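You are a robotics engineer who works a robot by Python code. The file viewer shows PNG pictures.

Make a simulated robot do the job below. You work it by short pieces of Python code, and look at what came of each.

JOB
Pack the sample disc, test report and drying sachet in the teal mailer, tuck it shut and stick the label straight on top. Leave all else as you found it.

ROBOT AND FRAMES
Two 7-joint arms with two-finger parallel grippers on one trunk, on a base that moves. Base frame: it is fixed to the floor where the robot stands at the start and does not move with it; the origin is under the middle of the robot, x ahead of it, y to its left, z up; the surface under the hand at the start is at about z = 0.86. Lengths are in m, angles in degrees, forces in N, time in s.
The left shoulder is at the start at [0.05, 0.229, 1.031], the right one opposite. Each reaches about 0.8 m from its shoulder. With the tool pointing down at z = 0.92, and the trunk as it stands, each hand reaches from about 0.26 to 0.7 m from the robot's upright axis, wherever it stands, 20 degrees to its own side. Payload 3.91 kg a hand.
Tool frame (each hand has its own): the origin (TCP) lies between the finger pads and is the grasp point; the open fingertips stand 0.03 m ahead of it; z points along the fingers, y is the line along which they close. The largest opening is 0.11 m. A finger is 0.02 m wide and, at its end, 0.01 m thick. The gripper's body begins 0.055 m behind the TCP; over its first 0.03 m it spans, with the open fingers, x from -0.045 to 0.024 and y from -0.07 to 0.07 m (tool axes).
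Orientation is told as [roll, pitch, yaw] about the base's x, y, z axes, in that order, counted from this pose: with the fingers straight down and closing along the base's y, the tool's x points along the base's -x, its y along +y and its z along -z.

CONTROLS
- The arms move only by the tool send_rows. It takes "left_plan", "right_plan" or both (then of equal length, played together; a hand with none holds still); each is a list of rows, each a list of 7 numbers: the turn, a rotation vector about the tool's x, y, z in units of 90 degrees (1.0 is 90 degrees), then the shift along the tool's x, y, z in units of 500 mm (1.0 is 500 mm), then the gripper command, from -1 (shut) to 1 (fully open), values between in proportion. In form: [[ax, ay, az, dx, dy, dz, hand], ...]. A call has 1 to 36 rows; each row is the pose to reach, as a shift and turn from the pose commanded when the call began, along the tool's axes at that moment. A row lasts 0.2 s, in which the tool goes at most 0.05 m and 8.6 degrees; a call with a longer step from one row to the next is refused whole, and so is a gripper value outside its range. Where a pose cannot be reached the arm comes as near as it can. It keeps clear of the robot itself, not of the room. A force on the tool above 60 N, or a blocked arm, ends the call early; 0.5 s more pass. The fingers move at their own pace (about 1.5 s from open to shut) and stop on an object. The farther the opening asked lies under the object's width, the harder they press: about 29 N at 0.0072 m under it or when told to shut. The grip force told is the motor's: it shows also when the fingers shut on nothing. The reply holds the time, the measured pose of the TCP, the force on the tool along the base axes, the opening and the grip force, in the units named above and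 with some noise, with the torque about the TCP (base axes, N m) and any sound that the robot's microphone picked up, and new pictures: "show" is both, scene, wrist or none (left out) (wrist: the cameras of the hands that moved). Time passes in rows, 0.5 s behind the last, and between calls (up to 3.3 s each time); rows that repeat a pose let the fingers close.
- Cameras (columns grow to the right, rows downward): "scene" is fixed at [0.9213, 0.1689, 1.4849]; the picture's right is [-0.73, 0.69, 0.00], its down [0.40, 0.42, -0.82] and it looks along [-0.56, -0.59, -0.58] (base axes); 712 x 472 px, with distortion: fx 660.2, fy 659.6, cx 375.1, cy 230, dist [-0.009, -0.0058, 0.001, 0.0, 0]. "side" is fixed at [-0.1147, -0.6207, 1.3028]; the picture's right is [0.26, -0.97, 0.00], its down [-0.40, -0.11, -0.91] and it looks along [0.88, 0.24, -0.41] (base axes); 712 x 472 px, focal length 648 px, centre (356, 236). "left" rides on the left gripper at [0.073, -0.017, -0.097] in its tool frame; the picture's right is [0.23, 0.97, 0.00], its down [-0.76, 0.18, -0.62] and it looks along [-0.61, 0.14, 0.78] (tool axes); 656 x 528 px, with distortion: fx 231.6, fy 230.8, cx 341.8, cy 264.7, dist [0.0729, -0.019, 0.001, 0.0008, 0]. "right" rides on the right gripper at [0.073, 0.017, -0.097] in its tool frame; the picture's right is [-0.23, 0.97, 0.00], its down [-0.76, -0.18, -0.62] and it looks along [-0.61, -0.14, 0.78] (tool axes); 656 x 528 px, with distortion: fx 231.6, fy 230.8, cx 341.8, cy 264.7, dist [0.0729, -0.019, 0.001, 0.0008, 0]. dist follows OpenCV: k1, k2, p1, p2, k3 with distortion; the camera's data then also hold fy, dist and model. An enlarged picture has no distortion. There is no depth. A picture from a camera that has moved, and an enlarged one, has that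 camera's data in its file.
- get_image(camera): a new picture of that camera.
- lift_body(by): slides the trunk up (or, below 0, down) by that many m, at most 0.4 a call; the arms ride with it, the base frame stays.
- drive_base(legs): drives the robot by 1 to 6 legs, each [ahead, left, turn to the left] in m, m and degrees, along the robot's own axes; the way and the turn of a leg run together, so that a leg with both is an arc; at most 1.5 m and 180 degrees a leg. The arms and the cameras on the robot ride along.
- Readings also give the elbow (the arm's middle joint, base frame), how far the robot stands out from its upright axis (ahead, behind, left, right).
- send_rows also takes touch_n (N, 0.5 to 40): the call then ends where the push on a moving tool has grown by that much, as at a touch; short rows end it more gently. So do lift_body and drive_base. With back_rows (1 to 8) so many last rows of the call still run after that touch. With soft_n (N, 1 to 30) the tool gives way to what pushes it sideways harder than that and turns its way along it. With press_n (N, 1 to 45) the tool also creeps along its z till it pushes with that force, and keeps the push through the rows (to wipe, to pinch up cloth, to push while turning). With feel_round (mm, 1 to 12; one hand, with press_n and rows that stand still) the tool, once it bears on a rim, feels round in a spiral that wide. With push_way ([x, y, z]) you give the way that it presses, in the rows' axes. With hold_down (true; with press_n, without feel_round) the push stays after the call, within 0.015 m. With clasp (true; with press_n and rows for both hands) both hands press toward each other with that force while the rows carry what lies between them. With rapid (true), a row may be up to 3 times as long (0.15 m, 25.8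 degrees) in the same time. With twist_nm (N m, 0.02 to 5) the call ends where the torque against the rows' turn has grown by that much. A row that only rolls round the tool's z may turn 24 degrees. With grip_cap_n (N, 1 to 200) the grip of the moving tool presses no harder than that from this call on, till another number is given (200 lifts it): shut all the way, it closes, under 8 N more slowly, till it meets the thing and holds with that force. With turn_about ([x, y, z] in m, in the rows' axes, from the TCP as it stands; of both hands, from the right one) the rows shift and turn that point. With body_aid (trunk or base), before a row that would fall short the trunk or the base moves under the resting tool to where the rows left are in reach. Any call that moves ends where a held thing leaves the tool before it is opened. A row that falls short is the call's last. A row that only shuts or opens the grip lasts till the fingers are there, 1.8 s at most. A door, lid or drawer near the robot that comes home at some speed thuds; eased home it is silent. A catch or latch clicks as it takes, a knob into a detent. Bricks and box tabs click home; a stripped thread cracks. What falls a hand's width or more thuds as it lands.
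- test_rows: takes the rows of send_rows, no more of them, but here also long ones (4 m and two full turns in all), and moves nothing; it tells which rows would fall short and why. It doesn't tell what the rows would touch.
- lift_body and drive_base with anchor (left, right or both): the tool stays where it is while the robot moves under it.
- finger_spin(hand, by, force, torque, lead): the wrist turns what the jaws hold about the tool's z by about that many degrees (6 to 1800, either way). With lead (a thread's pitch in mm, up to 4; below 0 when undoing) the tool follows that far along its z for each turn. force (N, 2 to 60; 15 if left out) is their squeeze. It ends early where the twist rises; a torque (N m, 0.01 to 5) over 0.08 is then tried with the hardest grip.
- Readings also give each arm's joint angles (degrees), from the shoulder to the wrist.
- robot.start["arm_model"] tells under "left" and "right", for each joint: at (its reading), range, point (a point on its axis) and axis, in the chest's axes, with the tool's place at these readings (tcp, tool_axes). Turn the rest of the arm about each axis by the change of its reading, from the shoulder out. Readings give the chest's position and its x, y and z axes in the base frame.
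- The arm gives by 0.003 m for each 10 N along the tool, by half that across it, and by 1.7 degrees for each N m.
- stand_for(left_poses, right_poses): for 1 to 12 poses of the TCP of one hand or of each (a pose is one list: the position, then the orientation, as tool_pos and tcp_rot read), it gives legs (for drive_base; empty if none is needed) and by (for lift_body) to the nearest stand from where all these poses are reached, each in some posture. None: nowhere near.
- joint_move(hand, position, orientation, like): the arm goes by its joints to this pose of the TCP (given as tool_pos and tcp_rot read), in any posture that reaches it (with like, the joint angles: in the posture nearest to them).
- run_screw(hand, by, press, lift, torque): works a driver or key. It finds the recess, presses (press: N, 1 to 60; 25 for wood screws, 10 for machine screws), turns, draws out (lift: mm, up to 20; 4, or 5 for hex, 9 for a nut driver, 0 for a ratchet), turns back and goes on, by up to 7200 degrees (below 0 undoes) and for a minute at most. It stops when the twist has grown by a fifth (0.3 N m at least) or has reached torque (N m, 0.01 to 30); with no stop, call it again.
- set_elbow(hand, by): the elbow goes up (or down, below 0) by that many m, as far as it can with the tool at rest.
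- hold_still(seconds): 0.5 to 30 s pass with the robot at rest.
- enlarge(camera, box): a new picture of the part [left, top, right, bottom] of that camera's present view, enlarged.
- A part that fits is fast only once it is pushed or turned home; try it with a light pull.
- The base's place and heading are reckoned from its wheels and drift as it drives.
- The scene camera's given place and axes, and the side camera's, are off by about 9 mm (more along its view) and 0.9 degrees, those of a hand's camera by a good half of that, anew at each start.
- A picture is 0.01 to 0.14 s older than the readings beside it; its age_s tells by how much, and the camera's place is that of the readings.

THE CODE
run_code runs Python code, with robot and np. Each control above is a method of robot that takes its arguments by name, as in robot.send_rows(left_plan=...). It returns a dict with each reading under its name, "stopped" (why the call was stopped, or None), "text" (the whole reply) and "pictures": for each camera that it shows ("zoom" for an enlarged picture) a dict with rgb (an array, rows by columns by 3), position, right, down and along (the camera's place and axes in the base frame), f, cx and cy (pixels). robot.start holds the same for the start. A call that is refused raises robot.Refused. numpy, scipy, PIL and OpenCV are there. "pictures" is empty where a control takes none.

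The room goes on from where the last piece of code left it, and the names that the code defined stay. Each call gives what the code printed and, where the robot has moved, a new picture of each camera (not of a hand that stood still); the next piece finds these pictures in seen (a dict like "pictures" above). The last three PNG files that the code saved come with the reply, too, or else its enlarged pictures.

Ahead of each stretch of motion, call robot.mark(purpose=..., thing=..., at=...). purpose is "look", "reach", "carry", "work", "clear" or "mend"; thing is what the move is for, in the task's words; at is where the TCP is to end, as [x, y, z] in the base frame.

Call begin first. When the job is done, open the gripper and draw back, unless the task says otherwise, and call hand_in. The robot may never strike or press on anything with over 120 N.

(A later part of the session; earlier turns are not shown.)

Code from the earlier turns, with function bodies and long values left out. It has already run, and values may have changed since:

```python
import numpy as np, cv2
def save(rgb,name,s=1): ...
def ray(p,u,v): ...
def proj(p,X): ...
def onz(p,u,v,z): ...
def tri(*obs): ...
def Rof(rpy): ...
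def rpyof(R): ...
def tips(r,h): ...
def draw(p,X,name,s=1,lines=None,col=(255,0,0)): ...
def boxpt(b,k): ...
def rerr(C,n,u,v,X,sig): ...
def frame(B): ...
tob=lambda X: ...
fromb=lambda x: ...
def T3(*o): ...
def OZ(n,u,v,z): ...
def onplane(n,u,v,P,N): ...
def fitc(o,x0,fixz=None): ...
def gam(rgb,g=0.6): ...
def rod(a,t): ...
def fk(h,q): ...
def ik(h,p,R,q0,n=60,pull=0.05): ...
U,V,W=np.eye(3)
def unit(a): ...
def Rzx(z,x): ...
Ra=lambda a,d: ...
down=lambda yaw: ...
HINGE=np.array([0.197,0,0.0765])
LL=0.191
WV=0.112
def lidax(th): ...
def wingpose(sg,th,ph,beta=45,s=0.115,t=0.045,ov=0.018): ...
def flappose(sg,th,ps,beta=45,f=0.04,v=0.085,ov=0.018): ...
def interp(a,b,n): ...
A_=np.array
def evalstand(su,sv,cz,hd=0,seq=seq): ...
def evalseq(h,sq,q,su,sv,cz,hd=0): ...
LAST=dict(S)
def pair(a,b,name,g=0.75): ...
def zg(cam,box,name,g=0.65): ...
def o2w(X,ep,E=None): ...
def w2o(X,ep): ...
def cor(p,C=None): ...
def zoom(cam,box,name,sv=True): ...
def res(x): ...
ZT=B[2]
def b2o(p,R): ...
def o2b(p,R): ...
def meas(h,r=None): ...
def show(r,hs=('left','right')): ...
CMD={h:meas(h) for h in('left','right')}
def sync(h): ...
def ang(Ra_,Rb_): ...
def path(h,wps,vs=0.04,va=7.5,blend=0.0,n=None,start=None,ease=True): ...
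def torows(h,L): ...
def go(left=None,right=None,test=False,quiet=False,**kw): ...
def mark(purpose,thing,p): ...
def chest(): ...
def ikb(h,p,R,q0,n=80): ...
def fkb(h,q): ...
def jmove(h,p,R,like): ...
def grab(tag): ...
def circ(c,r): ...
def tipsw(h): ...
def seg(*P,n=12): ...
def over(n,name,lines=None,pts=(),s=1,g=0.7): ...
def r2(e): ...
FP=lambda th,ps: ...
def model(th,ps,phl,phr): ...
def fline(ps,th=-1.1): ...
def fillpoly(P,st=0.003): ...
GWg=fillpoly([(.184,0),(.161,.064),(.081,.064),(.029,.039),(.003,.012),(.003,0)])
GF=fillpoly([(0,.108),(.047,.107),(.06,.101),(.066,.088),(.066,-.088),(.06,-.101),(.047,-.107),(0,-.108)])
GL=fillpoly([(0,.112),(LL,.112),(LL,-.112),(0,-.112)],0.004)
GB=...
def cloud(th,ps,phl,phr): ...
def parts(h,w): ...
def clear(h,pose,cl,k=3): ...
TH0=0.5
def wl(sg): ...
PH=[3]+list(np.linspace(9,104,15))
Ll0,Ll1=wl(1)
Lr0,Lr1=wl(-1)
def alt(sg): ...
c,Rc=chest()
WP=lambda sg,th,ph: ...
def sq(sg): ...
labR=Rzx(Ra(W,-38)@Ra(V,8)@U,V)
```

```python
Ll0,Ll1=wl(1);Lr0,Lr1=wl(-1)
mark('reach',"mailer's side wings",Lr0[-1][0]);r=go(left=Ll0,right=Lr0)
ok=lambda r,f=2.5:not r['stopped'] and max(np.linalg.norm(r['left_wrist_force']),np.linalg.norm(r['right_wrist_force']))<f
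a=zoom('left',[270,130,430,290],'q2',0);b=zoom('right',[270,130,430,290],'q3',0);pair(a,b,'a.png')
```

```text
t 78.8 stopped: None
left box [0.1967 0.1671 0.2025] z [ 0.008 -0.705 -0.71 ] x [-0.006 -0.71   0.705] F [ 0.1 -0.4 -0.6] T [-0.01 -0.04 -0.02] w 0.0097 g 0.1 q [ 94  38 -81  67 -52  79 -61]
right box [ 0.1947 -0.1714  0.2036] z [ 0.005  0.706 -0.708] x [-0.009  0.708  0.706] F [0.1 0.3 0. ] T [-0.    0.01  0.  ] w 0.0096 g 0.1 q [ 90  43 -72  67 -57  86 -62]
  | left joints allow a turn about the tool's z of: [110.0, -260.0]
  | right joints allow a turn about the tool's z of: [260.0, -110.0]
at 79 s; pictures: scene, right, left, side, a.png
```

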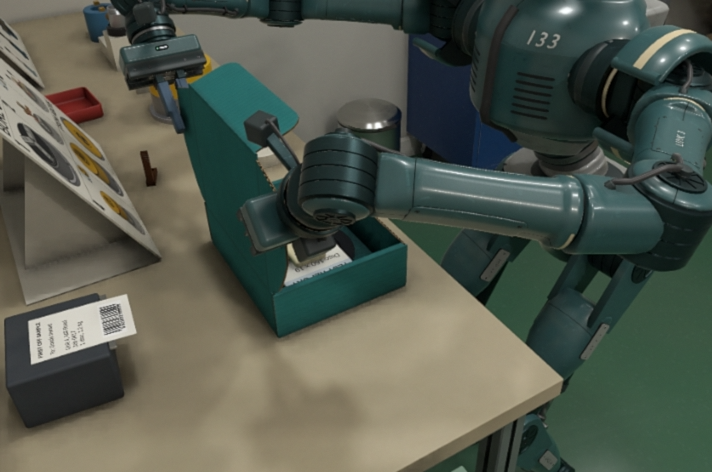

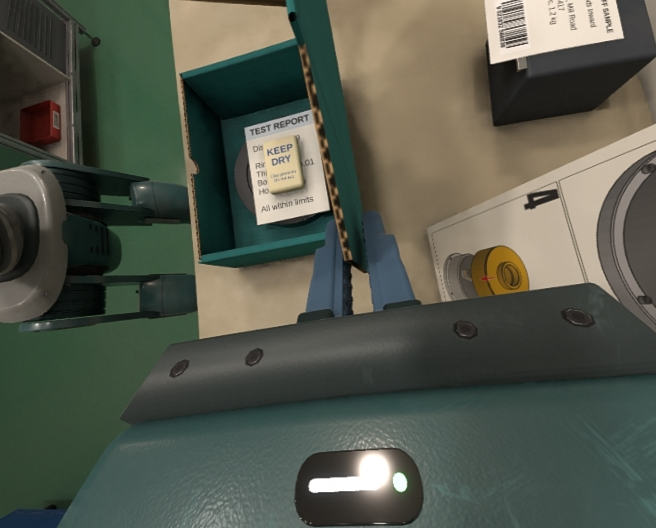

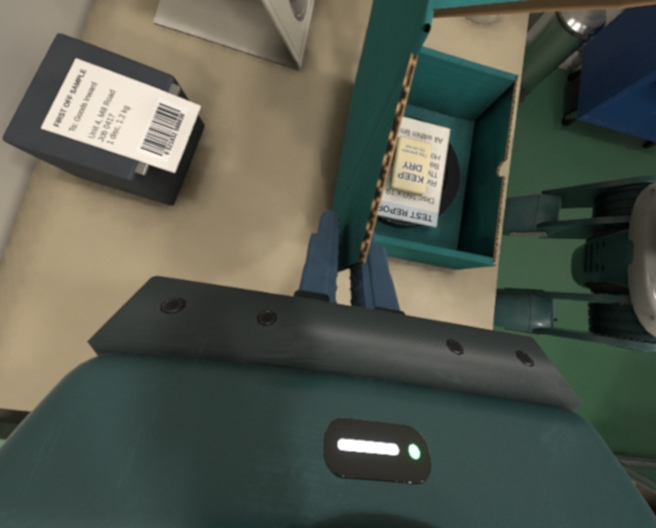

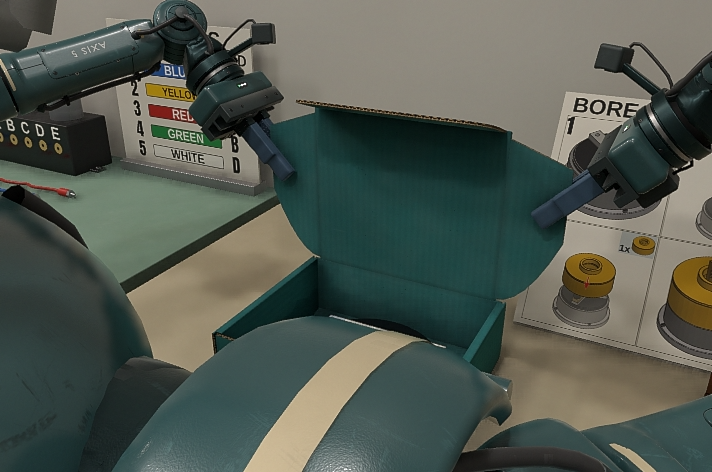

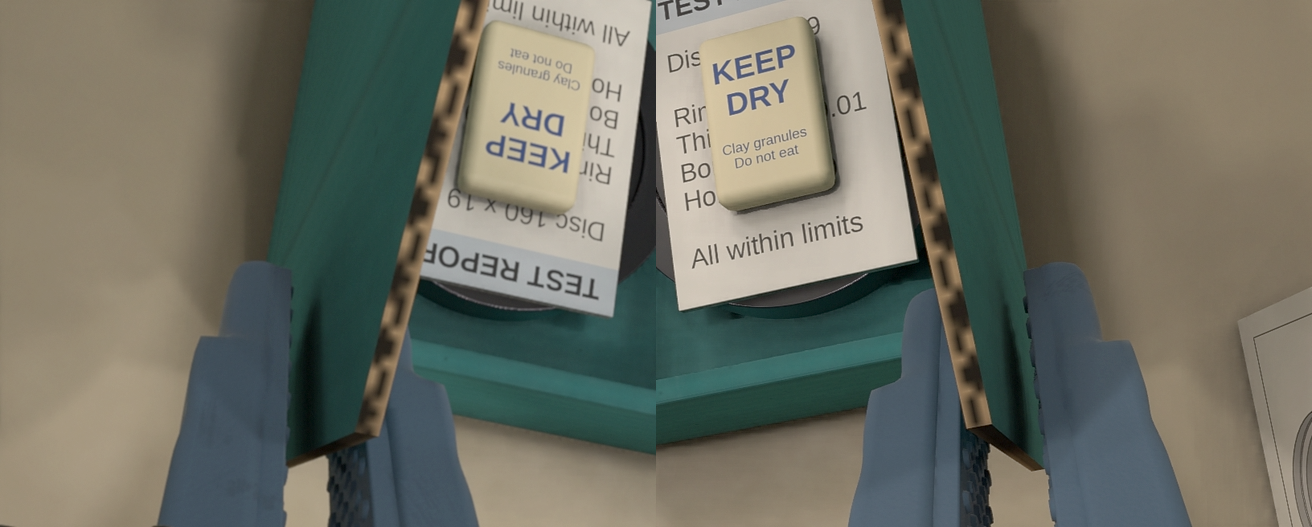

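```python
PH=[3]+list(np.linspace(9,99,15))+[102]
Ll1=wl(1)[1];Lr1=wl(-1)[1]
mark('work',"mailer's side wings",Lr1[-1][0]);r=go(left=Ll1,right=Lr1)
```

```text
t 82.6 stopped: None
left box [0.1398 0.098  0.2019] z [ 0.701  0.145 -0.698] x [0.683 0.148 0.716] F [ 0.5  1.8 -0.3] T [-0.04  0.02 -0.04] w 0.0085 g 0.5 q [ 113   25  -99  110 -116   88   96]
right box [ 0.1396 -0.1006  0.2055] z [ 0.702 -0.15  -0.696] x [ 0.681 -0.142  0.718] F [ 0.6 -2.3 -0.3] T [ 0.05  0.   -0.01] w 0.0088 g 1.0 q [ 103   34  -88  114 -122   96   89]
  | left joints allow a turn about the tool's z of: [270.0, -100.0]
  | right joints allow a turn about the tool's z of: [100.0, -270.0]
at 83 s; pictures: scene, right, left, side
```

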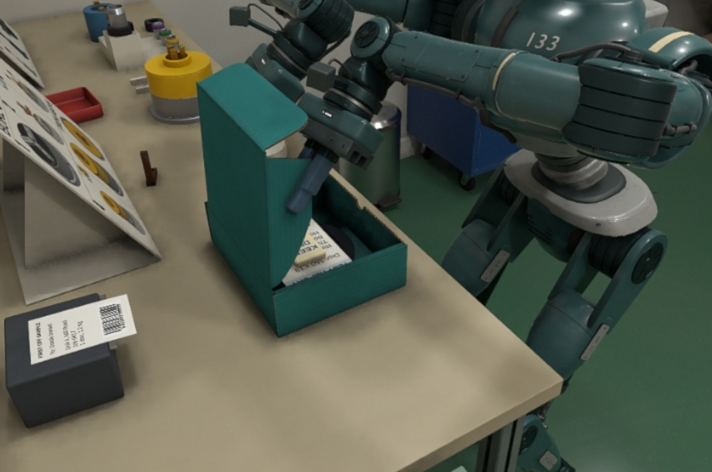

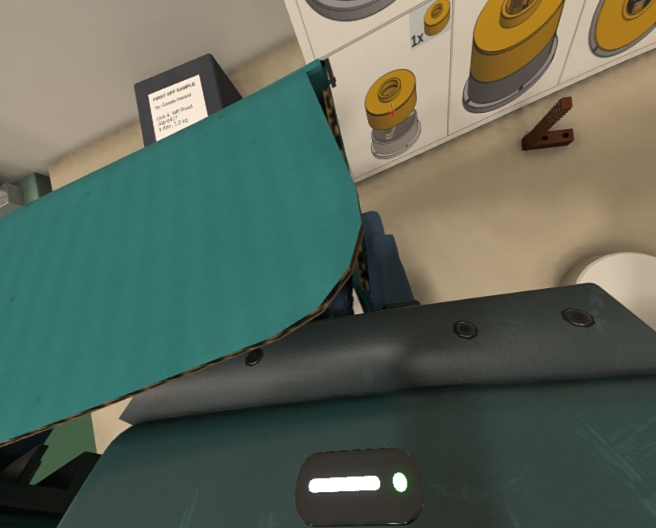

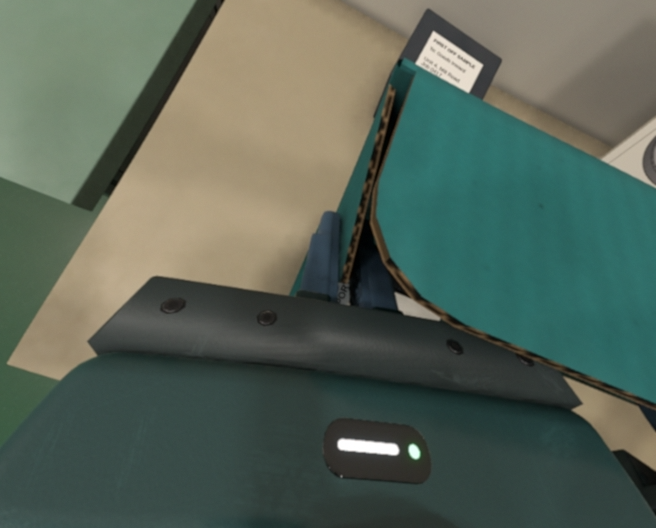

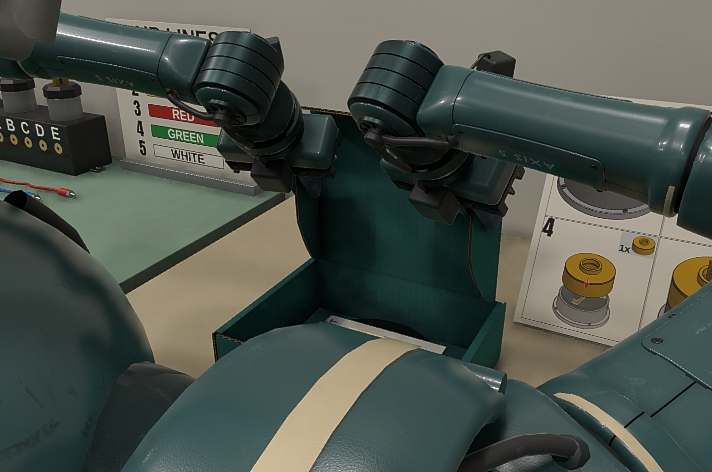

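```python
GAM=36;GS=0.051;LAM=13
def sR(sg,th,lag,lam=LAM,gam_=GAM):
    g=np.radians(gam_);e=np.sin(g)*U+np.cos(g)*sg*V
    return Ra(V,-(th-lag))@Ra(U,-sg*lam)@Rzx(-W,-e)
cF=lambda sg,g=GS:A_([0.009,sg*g/2,0.029]);cR=lambda sg,g=GS:A_([0.009,-sg*g/2,0.029])
def sfold(sg,ph,t=0.04,s=0.135,th=TH0):
    S_,N_=lidax(th);a=np.radians(ph);T_=sg*V*np.cos(a)+N_*np.sin(a);O_=sg*V*np.sin(a)-N_*np.cos(a)
    R=sR(sg,th,0);return HINGE+sg*WV*V+s*S_+t*T_+0.0015*O_-R@cF(sg),R,GS
def trans(sg):
    h='left' if sg>0 else 'right'
    wp=[wingpose(sg,TH0,ph)+(w,) for ph,w in[(90,.009),(78,.009),(66,.012),(54,.018)]]
    a=wingpose(sg,TH0,42);wp.append((a[0]-0.02*a[1][:,2],a[1],0.022))
    a=wingpose(sg,TH0,30);wp.append((a[0]-0.07*a[1][:,2],a[1],0.024,1.5))
    wp.append(sfold(sg,12,0.08,0.15));wp.append(sfold(sg,10,0.042,0.135)+(2.0,))
    return path(h,wp,vs=0.035,va=7.8,blend=1.2)
Ll,Lr=trans(1),trans(-1)
for i,l in enumerate(Ll):
    if i>7: print(i,l[0],round(l[2],3),clear('left',l,cloud(TH0,72,35,35),1),clear('left',l,cloud(TH0,72,50,50),1))
for ph in (30,45,60,75,85,95):print(ph,clear('left',sfold(1,ph),cloud(TH0,72,ph,ph),5))
l=sfold(1,95);print('cam',l[0]+l[1]@[.083,-.018,-.111],'wrist',l[0]+l[1]@[0,0,-.19])
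go(left=Ll+[sfold(1,95)],right=Lr+[sfold(-1,95)],test=True);
```

```text
8 [0.1463 0.1748 0.2263] 0.022 [(6.4, 'tip-', 'wl')] [(-3.6, 'tip+', 'wl')]
9 [0.1438 0.1917 0.2415] 0.023 [(7.8, 'tip+', 'wl')] [(3.7, 'tip+', 'wl')]
10 [0.144  0.2034 0.2524] 0.025 [(13.3, 'tip+', 'wl')] [(15.8, 'tip+', 'wl')]
11 [0.1503 0.2028 0.2537] 0.028 [(11.6, 'tip+', 'wl')] [(15.9, 'tip+', 'wl')]
12 [0.1573 0.2012 0.2541] 0.03 [(9.5, 'tip+', 'wl')] [(15.8, 'tip+', 'wl')]
13 [0.1643 0.1995 0.2544] 0.033 [(8.1, 'tip+', 'wl')] [(16.8, 'tip+', 'wl')]
14 [0.1712 0.1979 0.2548] 0.036 [(8.1, 'tip+', 'wl')] [(19.0, 'tip+', 'wl')]
15 [0.1782 0.1962 0.2551] 0.039 [(9.9, 'tip+', 'wl')] [(22.5, 'tip+', 'wl')]
16 [0.1851 0.1946 0.2555] 0.042 [(13.2, 'tip+', 'wl')] [(27.1, 'tip+', 'wl')]
17 [0.1921 0.1929 0.2558] 0.045 [(18.0, 'tip+', 'wl')] [(32.9, 'tip+', 'wl')]
18 [0.1991 0.1913 0.2562] 0.048 [(23.9, 'tip+', 'wl')] [(39.7, 'tip+', 'wl')]
19 [0.2056 0.1877 0.2556] 0.051 [(28.4, 'tip+', 'wl')] [(44.7, 'tip+', 'wl')]
20 [0.2101 0.1744 0.2505] 0.051 [(21.4, 'tip+', 'wl')] [(37.8, 'tip+', 'wl')]
21 [0.214  0.1592 0.2443] 0.051 [(15.7, 'tip+', 'wl')] [(28.7, 'tip+', 'wl')]
22 [0.2157 0.1526 0.2417] 0.051 [(13.3, 'tip+', 'wl')] [(24.7, 'tip+', 'wl')]
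30 [(-3.7, 'tip+', 'wl'), (-3.1, 'fin+', 'wl'), (21.1, 'tip-', 'lid'), (21.1, 'tip-', 'wl'), (22.5, 'fin-', 'lid')]
45 [(-2.2, 'tip+', 'wl'), (0.2, 'fin+', 'wl'), (11.9, 'tip-', 'lid'), (11.9, 'tip-', 'wl'), (12.4, 'fin-', 'lid')]
60 [(-0.8, 'tip+', 'wl'), (3.3, 'fin+', 'wl'), (5.0, 'fin-', 'lid'), (5.0, 'fin-', 'wl'), (5.3, 'tip-', 'lid')]
75 [(-0.4, 'tip+', 'wl'), (0.6, 'fin-', 'flap'), (0.6, 'fin-', 'lid'), (0.9, 'tip-', 'lid'), (3.9, 'fin+', 'wl')]
85 [(-0.8, 'fin-', 'flap'), (-0.8, 'fin-', 'lid'), (-0.5, 'tip-', 'lid'), (-0.2, 'tip+', 'wl'), (4.2, 'fin+', 'wl')]
95 [(-1.1, 'fin-', 'lid'), (-0.8, 'fin-', 'flap'), (-0.8, 'tip-', 'lid'), (-0.1, 'tip+', 'wl'), (4.5, 'fin+', 'wl')]
cam [0.1462 0.0583 0.3667] wrist [0.1799 0.1518 0.4265]
24 every row is in reach
at 83 s; pictures: scene, side
```

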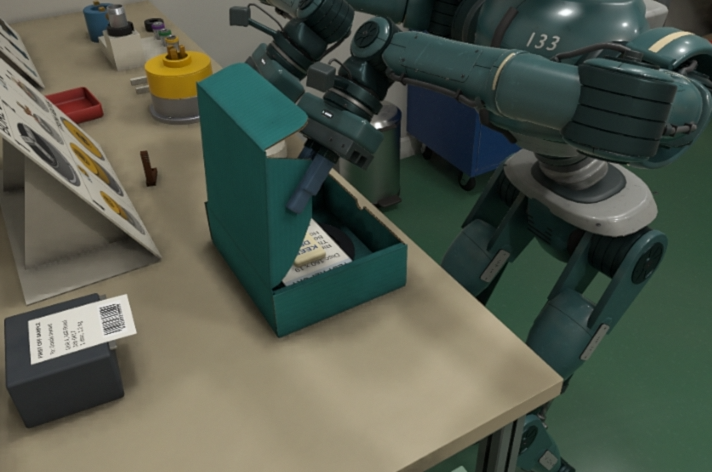

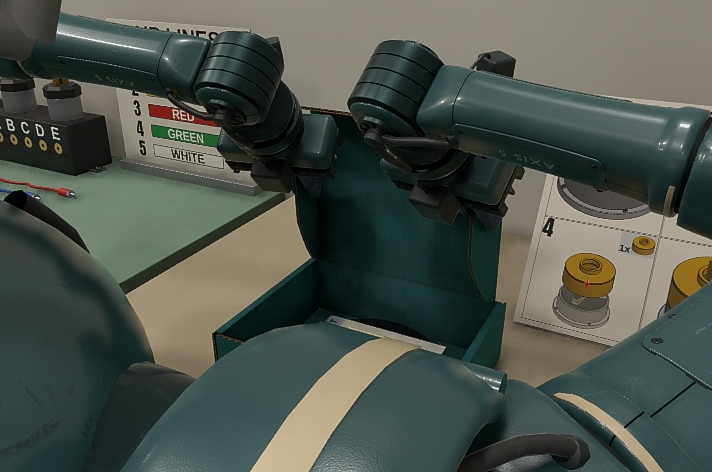

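```python
mark('reach',"mailer's lid and wings",Lr[-1][0]);r=go(left=Ll,right=Lr)
zoom('side',[255,60,590,310],'q1',0);over('q1','a.png',model(0.5,72,30,30)+model(0.5,72,45,45)[2:],tipsw('left')+tipsw('right'),s=2);
```

```text
t 87.6 stopped: None
left box [0.2157 0.1503 0.24  ] z [ 0.012 -0.226 -0.974] x [-0.594 -0.785  0.175] F [-0.5 -0.2  0. ] T [ 0.01 -0.02 -0.01] w 0.0513 g 0.1 q [108  19 -89  51 -70  98 -92]
right box [ 0.216  -0.1547  0.24  ] z [ 0.008  0.222 -0.975] x [-0.587  0.79   0.175] F [ 0.1 -0.1 -0.9] T [-0.01  0.03  0.  ] w 0.0507 g 0.1 q [104  25 -80  53 -78 103 -93]
  | left joints allow a turn about the tool's z of: [80.0, -270.0]
  | right joints allow a turn about the tool's z of: [270.0, -80.0]
at 88 s; pictures: scene, right, left, side, a.png
```

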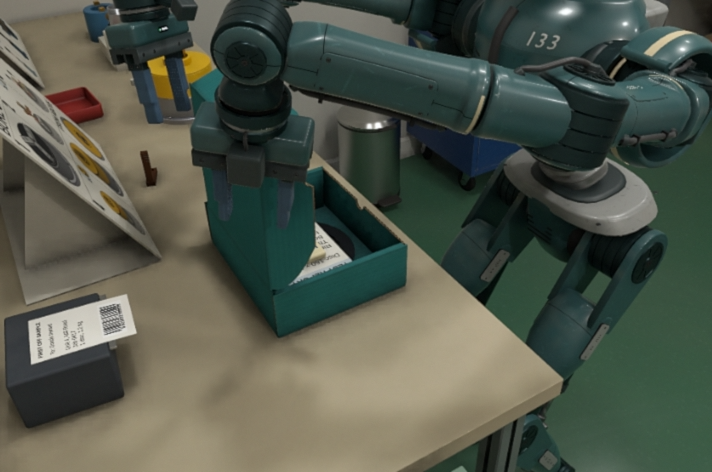

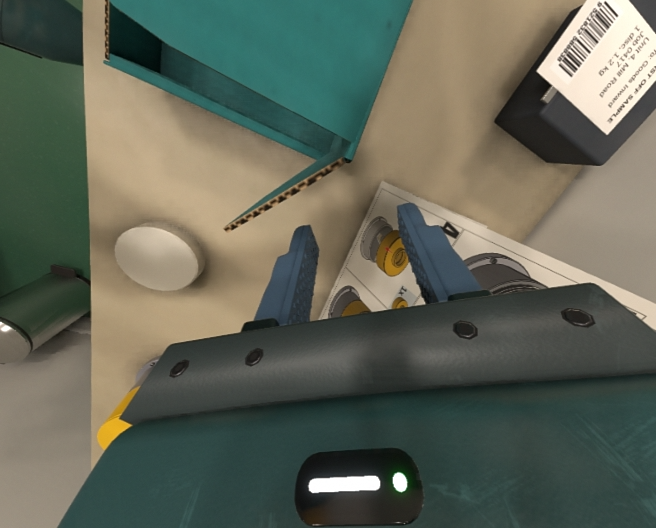

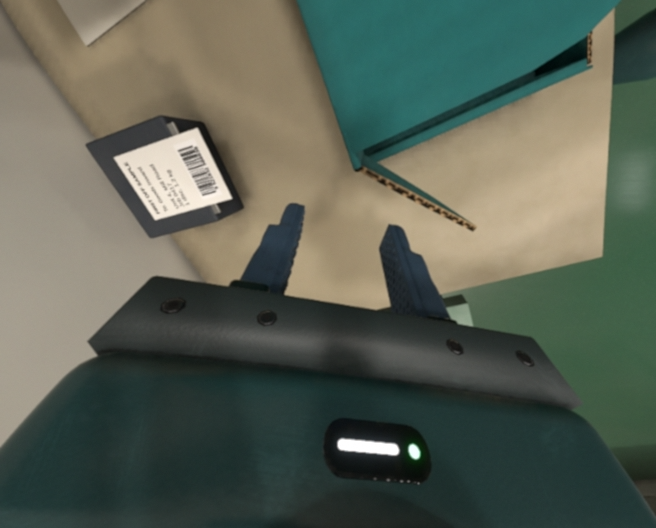

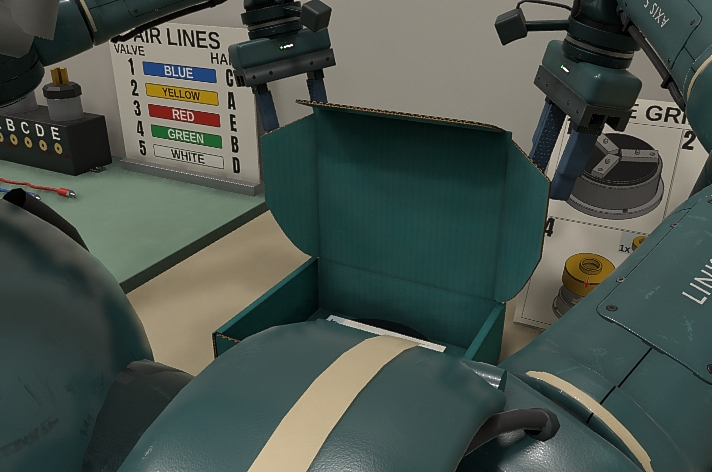

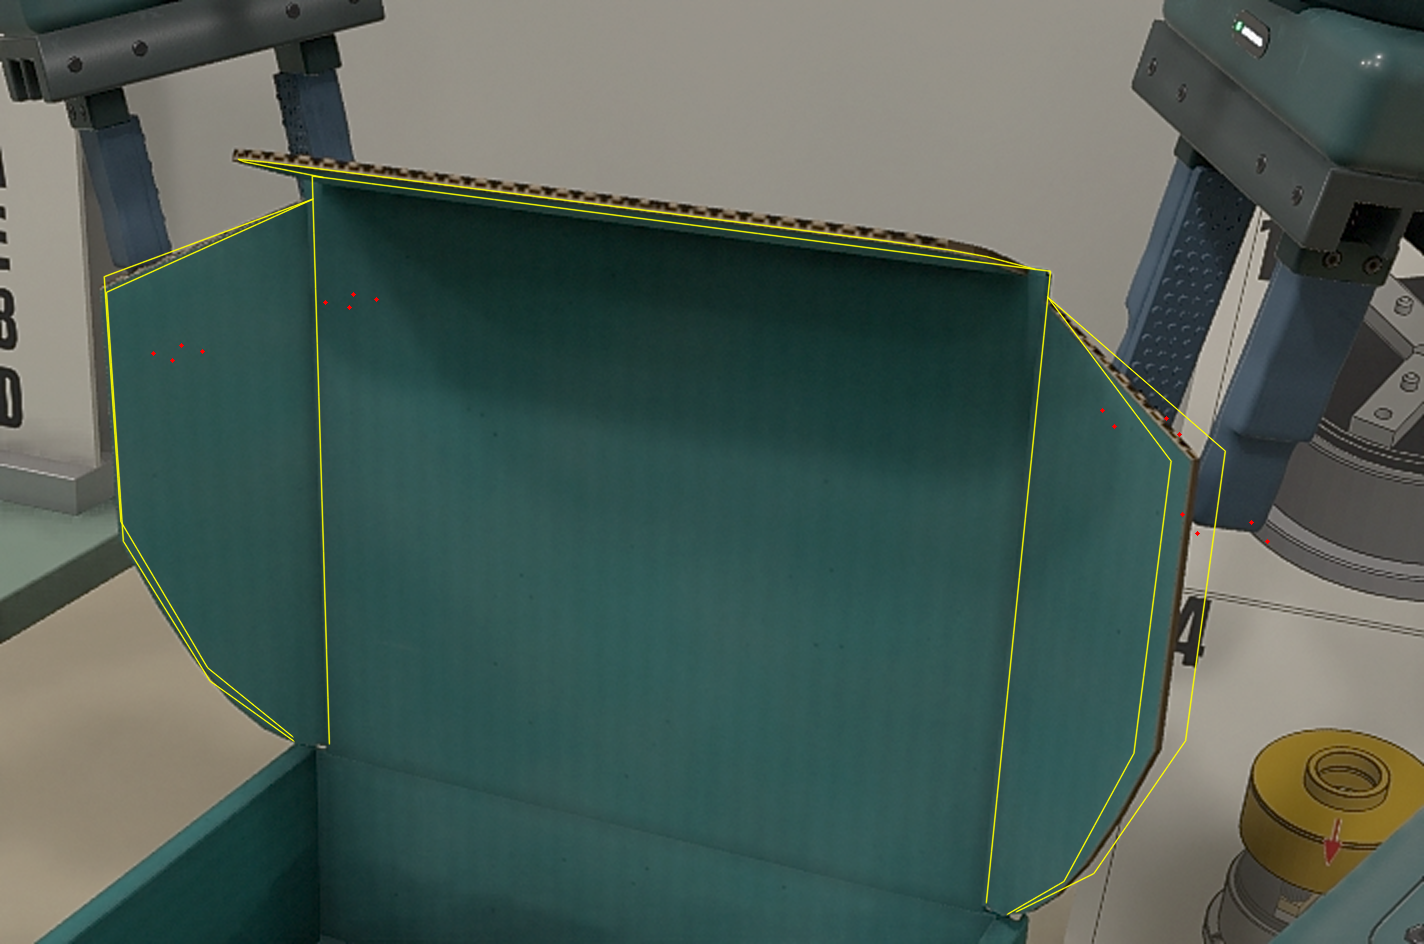

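```python
grab('8')
rims=[seg([0,s*.124,.074],[.199,s*.124,.074]) for s in(1,-1)]+[seg([0,s*.115,.074],[.199,s*.115,.074]) for s in(1,-1)]
zoom('left',[270,90,500,275],'q2',0);zoom('right',[200,90,430,275],'q3',0)
m=model(0.5,72,37,37)
save(np.hstack([over('q2',None,[m[2],rims[0],rims[2]],tipsw('left')),over('q3',None,[m[3],rims[1],rims[3]],tipsw('right'))]),'a.png')
print(CMD['left'][0],CMD['right'][0],chest()[0])
```

```text
[0.2157 0.1526 0.2417] [ 0.2157 -0.1526  0.2417] [-0.3722  0.017   0.2497]
at 88 s; pictures: a.png
```

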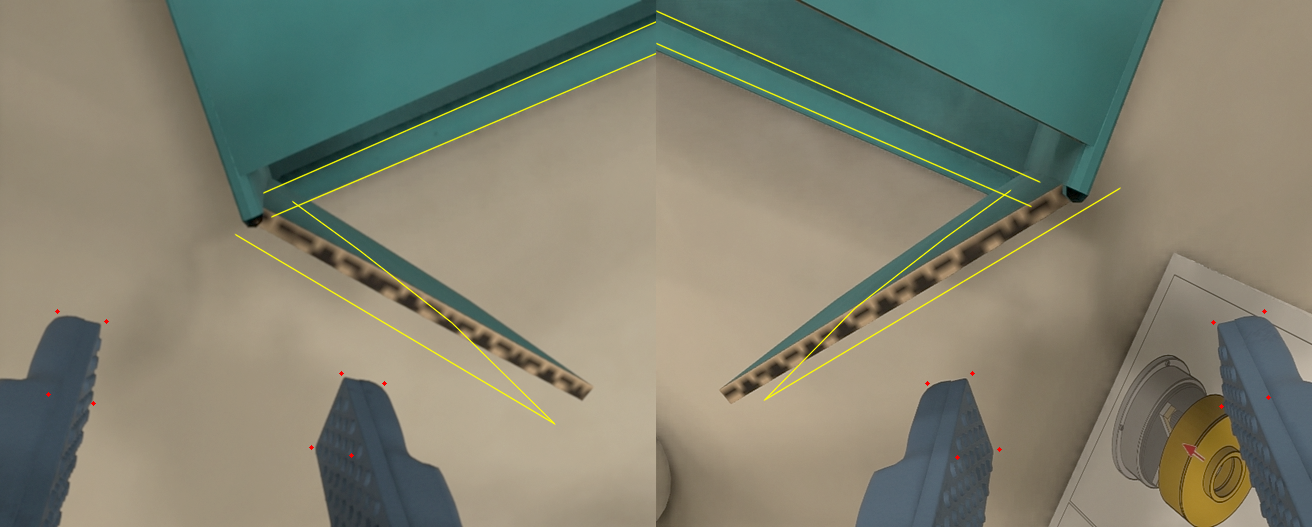

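```python
CMD['left']=(CMD['left'][0]+[0,-0.0015,-0.0015],CMD['left'][1]);CMD['right']=(CMD['right'][0]+[0,-0.001,-0.0015],CMD['right'][1])
PHs=[20,34,46,58,70,81,90,96]
Ll=[sfold(1,ph,0.04,0.135,2) for ph in PHs];Lr=[sfold(-1,ph,0.04,0.135,2) for ph in PHs]
mark('work',"mailer's lid and wings",Lr[-1][0]);r=go(left=Ll,right=Lr)
def hv(m,name='a.png',bl=[250,130,500,330],br=[200,130,450,330]):
    zoom('left',bl,'q2',0);zoom('right',br,'q3',0)
    save(np.hstack([over('q2',None,m and [m[2],rims[0],rims[2]]),over('q3',None,m and [m[3],rims[1],rims[3]])]),name)
hv(None)
zoom('side',[255,60,590,350],'q1',0);over('q1','b.png',model(2,72,96,96),s=2);
```

```text
t 89.5 stopped: None
left box [0.1767 0.1093 0.241 ] z [ 0.038 -0.22  -0.975] x [-0.597 -0.787  0.155] F [0.7 2.3 0.2] T [ 0.11 -0.02 -0.12] w 0.0514 g 0.4 q [109  21 -88  66 -70  94 -80]
right box [ 0.1752 -0.1103  0.2436] z [ 0.039  0.214 -0.976] x [-0.595  0.789  0.15 ] F [ 0.6 -3.   1. ] T [-0.09  0.    0.11] w 0.0511 g 0.4 q [105  28 -81  69 -76  99 -80]
  | left joints allow a turn about the tool's z of: [90.0, -270.0]
  | right joints allow a turn about the tool's z of: [260.0, -90.0]
at 90 s; pictures: scene, right, left, side, a.png, b.png
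```

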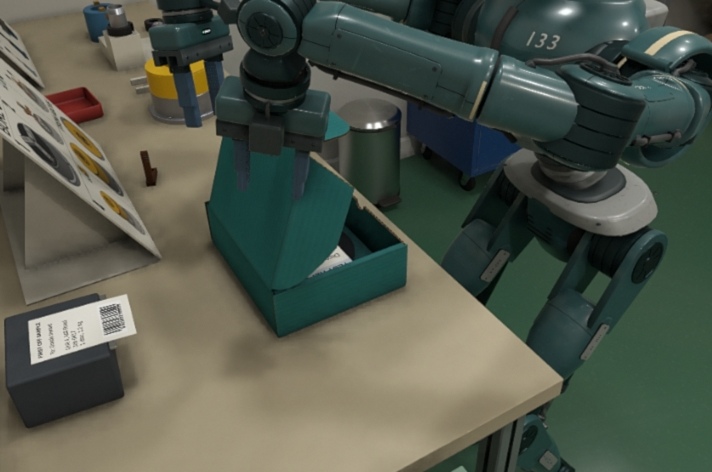

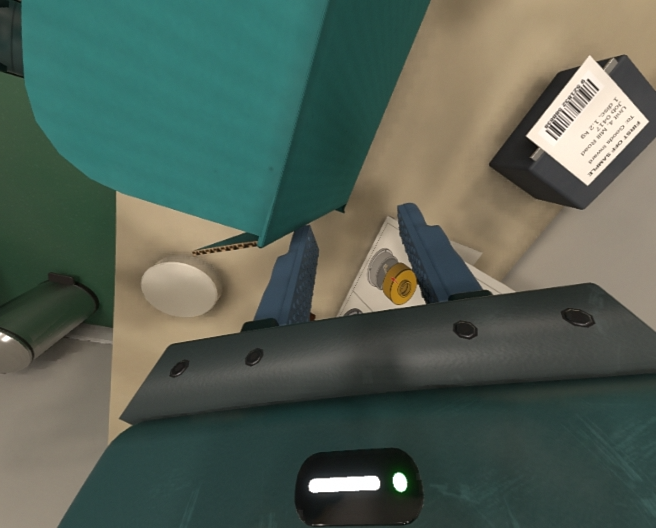

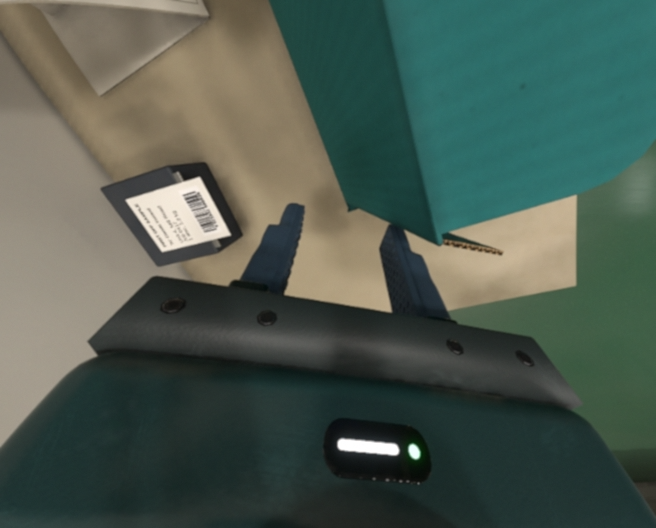

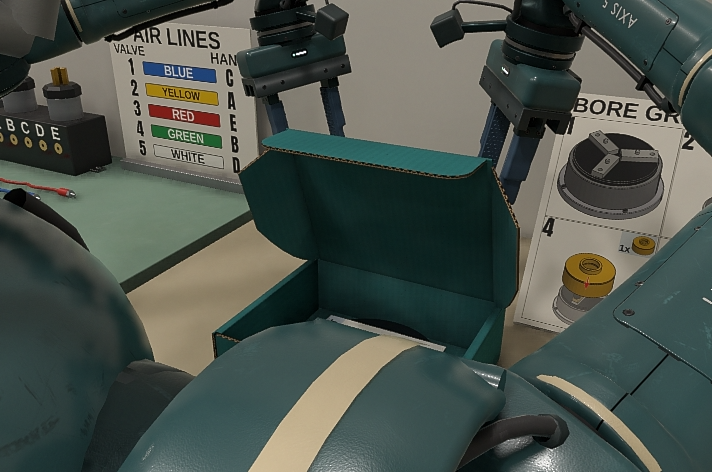

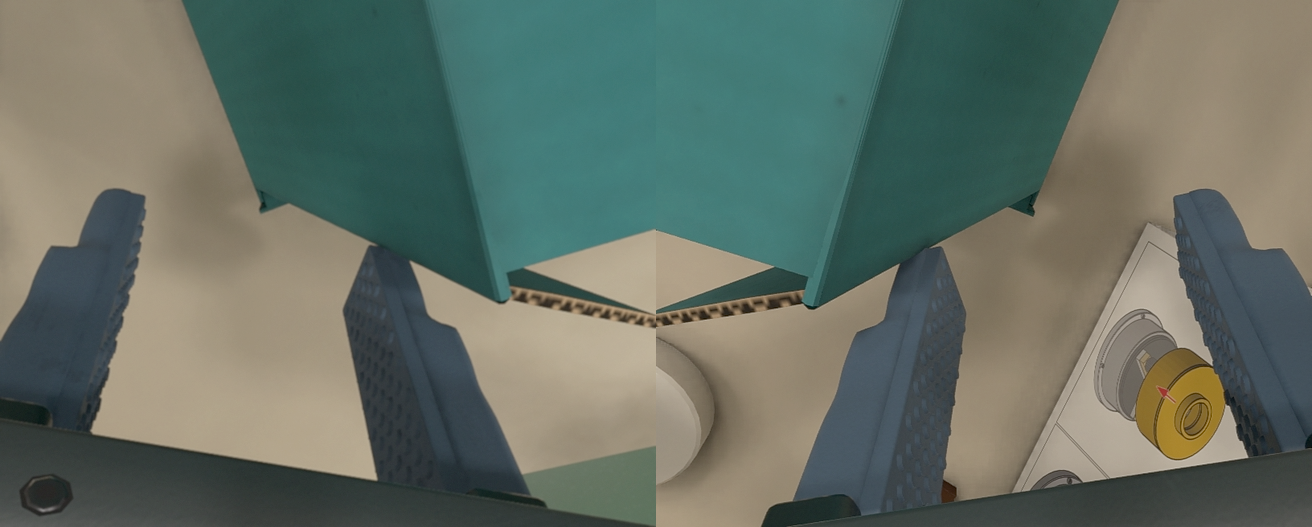

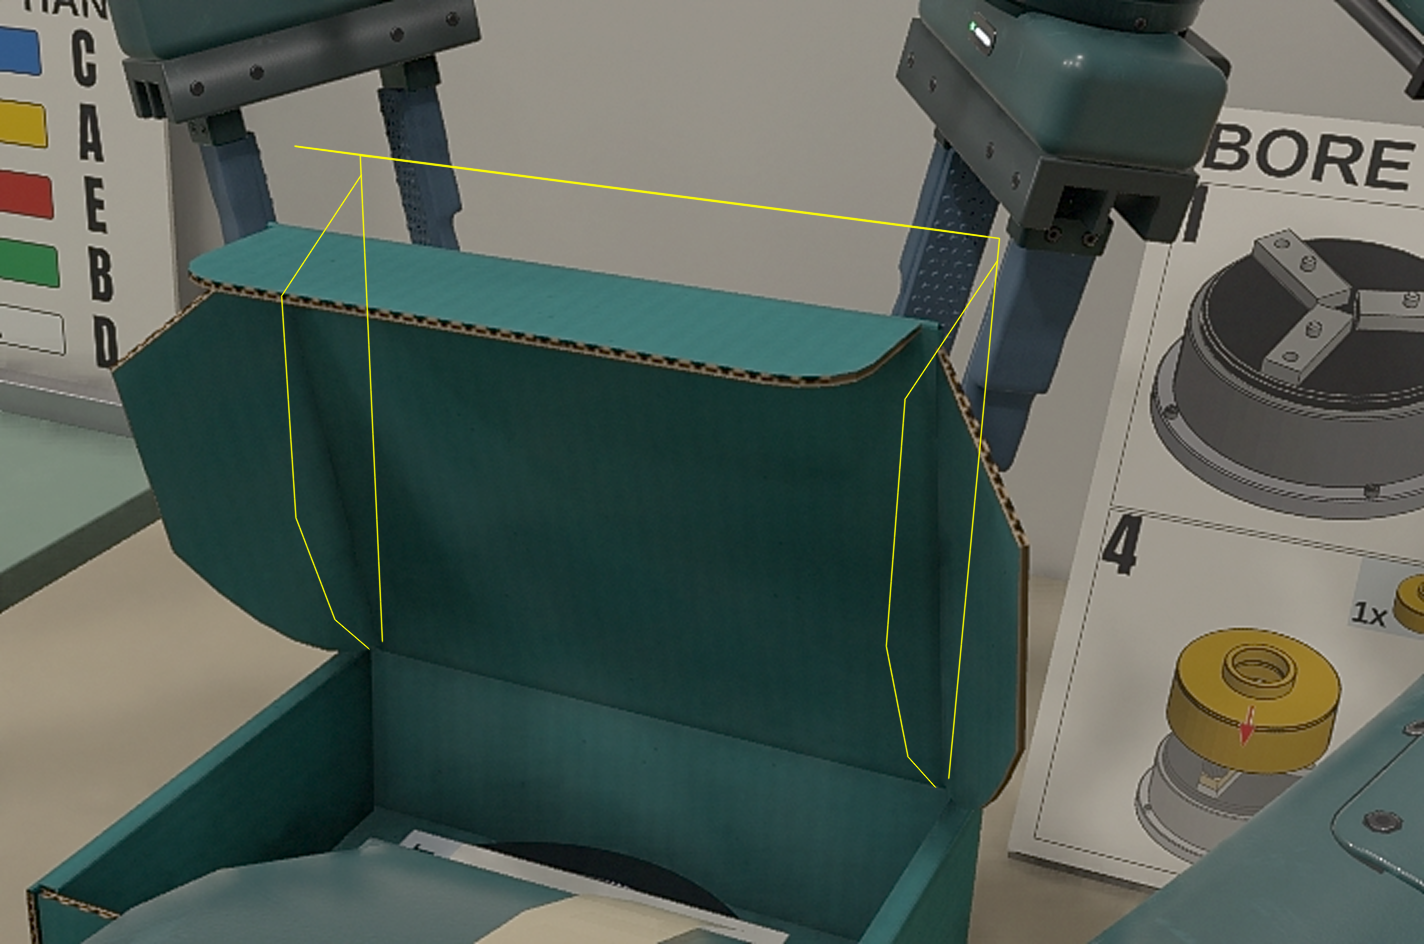

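```python
def spose(sg,th,yF,lag,s=0.12,gap=0.0,g=0.058,gm=45,lam=LAM):
    S_,N_=lidax(th);R=sR(sg,th,lag,lam,gm)
    p=HINGE+s*S_-(0.0015+gap)*N_-R@cR(sg,g);p[1]=sg*(WV+yF)-(R@cF(sg,g))[1]
    return p,R,g
def stepB(sg):
    h='left' if sg>0 else 'right'
    return path(h,[spose(sg,23,0.02,17,0.125,0.036,0.055,40),spose(sg,23,0.038,12,0.12,0.003),spose(sg,23,0.021,12,0.12,0.0)+(2,)],vs=0.012,va=4,blend=1)
Ll,Lr=stepB(1),stepB(-1)
for l in Ll: print(l[0],l[0]+l[1]@cF(1,l[2]))
print(clear('left',Ll[-1],cloud(23,72,62,62),6),clear('left',spose(1,23,-0.003,12),cloud(23,72,96,96),6))
t=go(left=Ll,right=Lr,test=True)
if 'every row' in t['text']:
    mark('mend',"mailer's lid and wings",Lr[-1][0]);r=go(left=Ll,right=Lr)
    hv(None);zoom('side',[215,80,550,370],'q1',0);over('q1','b.png',model(23,72,62,62),s=2);
```

```text
[0.1749 0.1122 0.2382] [0.1502 0.1137 0.2069]
[0.1699 0.1202 0.2326] [0.1458 0.123  0.2003]
[0.1644 0.1278 0.227 ] [0.1409 0.1317 0.1937]
[0.1563 0.1325 0.2213] [0.1336 0.1375 0.1871]
[0.1477 0.1368 0.2156] [0.126  0.1428 0.1806]
[0.1393 0.141  0.21  ] [0.1186 0.1479 0.1743]
[0.1356 0.1393 0.2076] [0.1152 0.1465 0.1716]
[0.1347 0.1338 0.2072] [0.1143 0.1411 0.1712]
[0.1338 0.1283 0.2068] [0.1134 0.1356 0.1708]
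[0.1334 0.1257 0.2067] [0.113  0.133  0.1707]
[(-2.2, 'tip+', 'wl'), (-0.7, 'tip-', 'lid'), (3.9, 'fin+', 'wl'), (4.1, 'fin-', 'lid'), (10.9, 'body', 'lid'), (11.4, 'body', 'flap')] [(-0.7, 'tip-', 'lid'), (-0.6, 'tip+', 'wl'), (3.8, 'fin+', 'wl'), (3.9, 'body', 'flap'), (4.1, 'fin-', 'lid'), (5.5, 'body', 'lid')]
10 every row is in reach
t 91.9 stopped: None
left box [0.1359 0.128  0.2068] z [ 0.191 -0.217 -0.957] x [-0.724 -0.69   0.012] F [2.5 4.  1.3] T [ 0.12 -0.05  0.05] w 0.0576 g 1.2 q [108  35 -90  92 -77  83 -78]
right box [ 0.134  -0.1279  0.208 ] z [ 0.188  0.216 -0.958] x [-0.722  0.692  0.014] F [ 1.  -3.7  0.7] T [-0.08 -0.07 -0.01] w 0.058 g 1.1 q [101  41 -80  95 -82  90 -80]
  | left joints allow a turn about the tool's z of: [90.0, -270.0]
  | right joints allow a turn about the tool's z of: [250.0, -90.0]
at 92 s; pictures: scene, right, left, side, a.png, b.png
```

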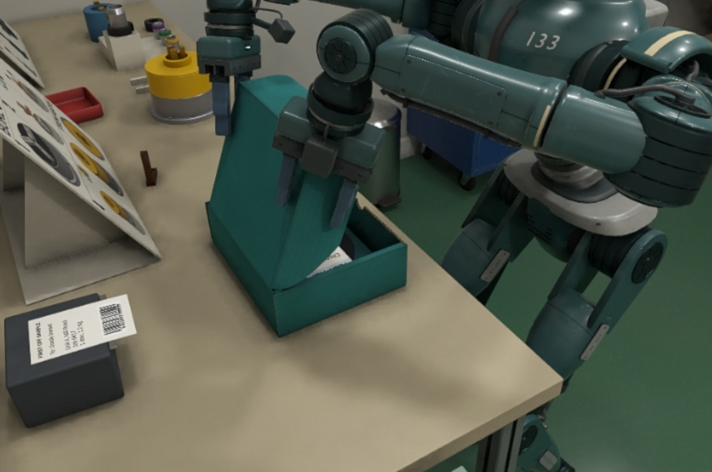

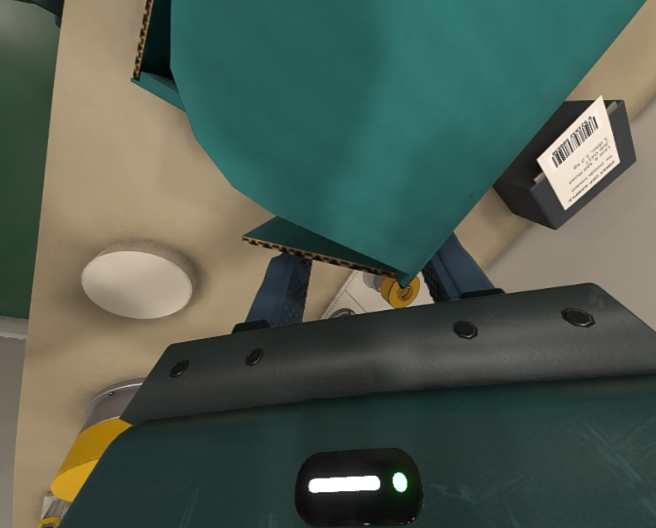

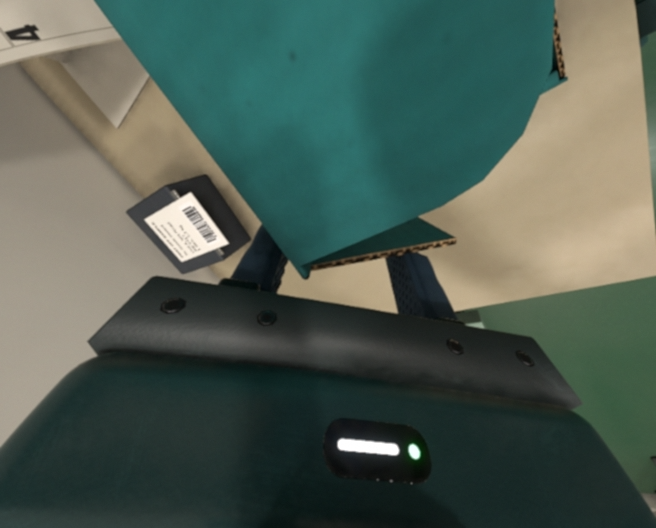

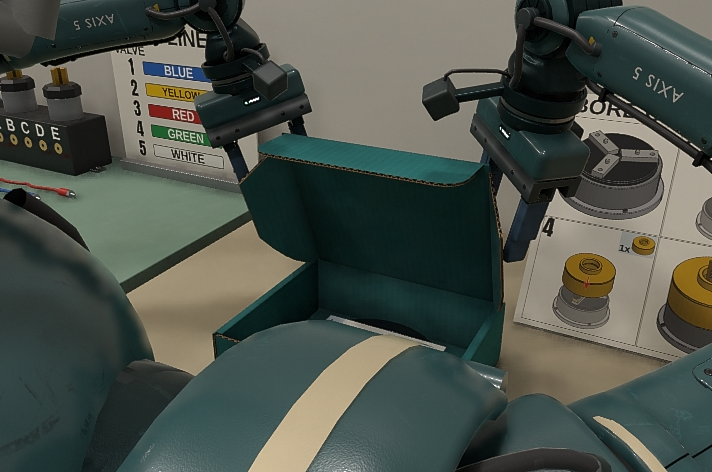

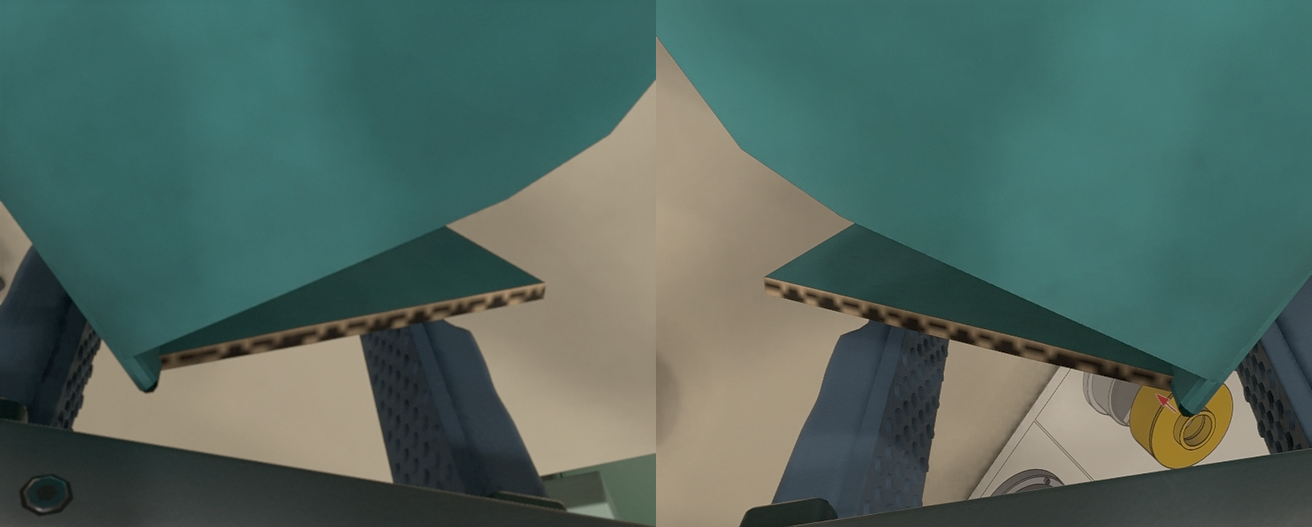

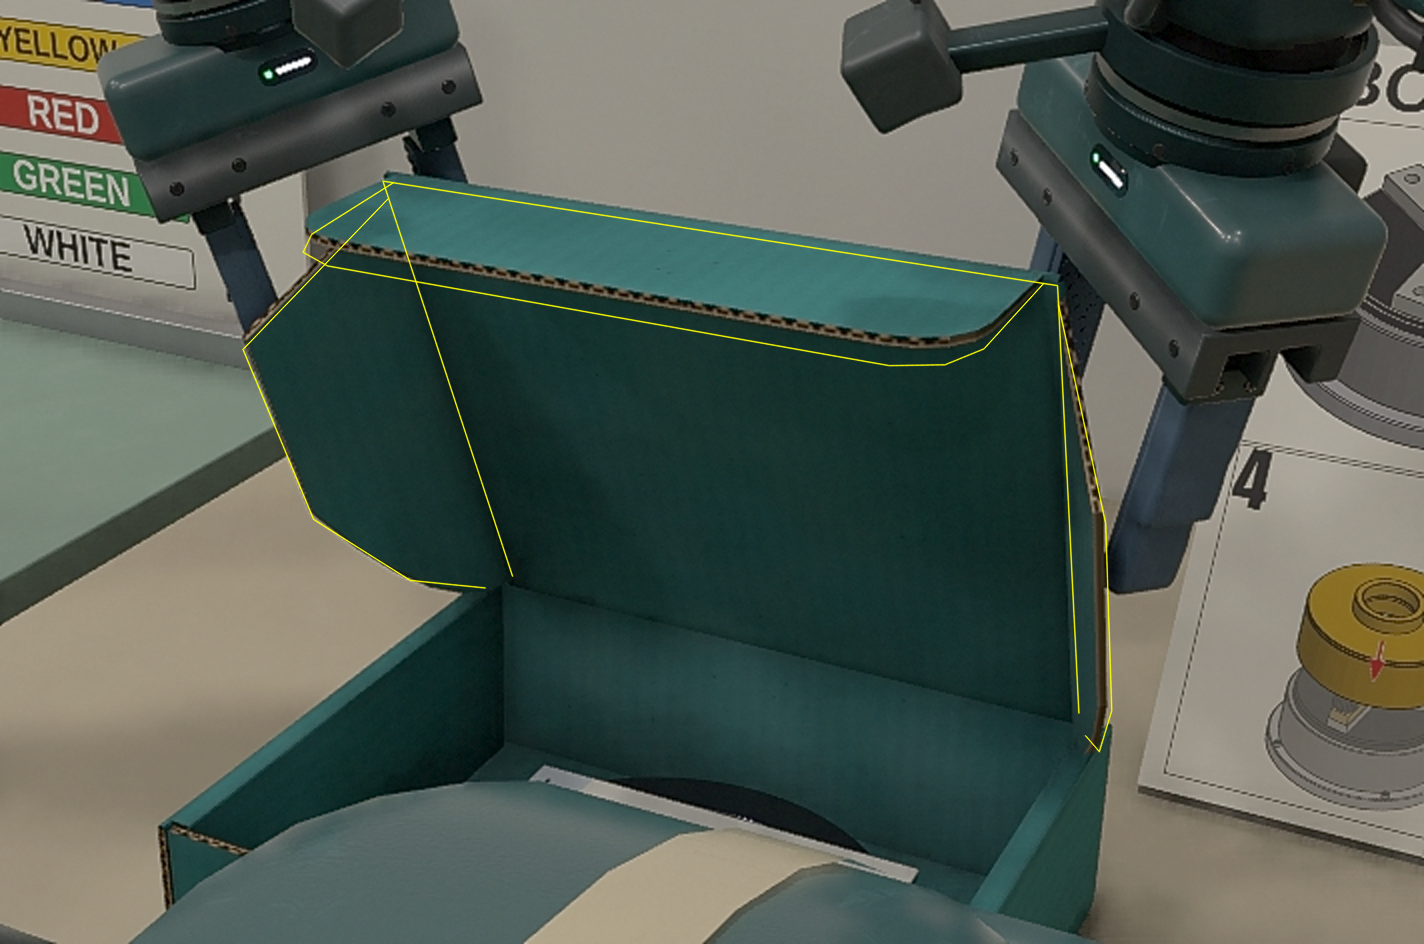

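```python
a=zoom('side',[275,230,355,290],'r1',0);b=zoom('side',[460,275,540,335],'r2',0);pair(a,b,'a.png',0.55)
a=zoom('scene',[245,250,345,345],'r3',0);b=zoom('scene',[175,170,255,250],'r4',0)
bx=[fromb([u,v,w]) for u in(0,.1989) for v in(-.124,.124) for w in(0,.0737)]
save(np.hstack([over('r3',None,None,bx,g=.55),over('r4',None,None,bx,g=.55)]),'b.png')
zoom('scene',[190,140,430,350],'r5',0);save(np.hstack([over('r5',None,None,bx,g=.55),over('z6',None,None,bx,g=.55)]),'c.png')
```

```text
at 92 s; pictures: a.png, b.png, c.png
```

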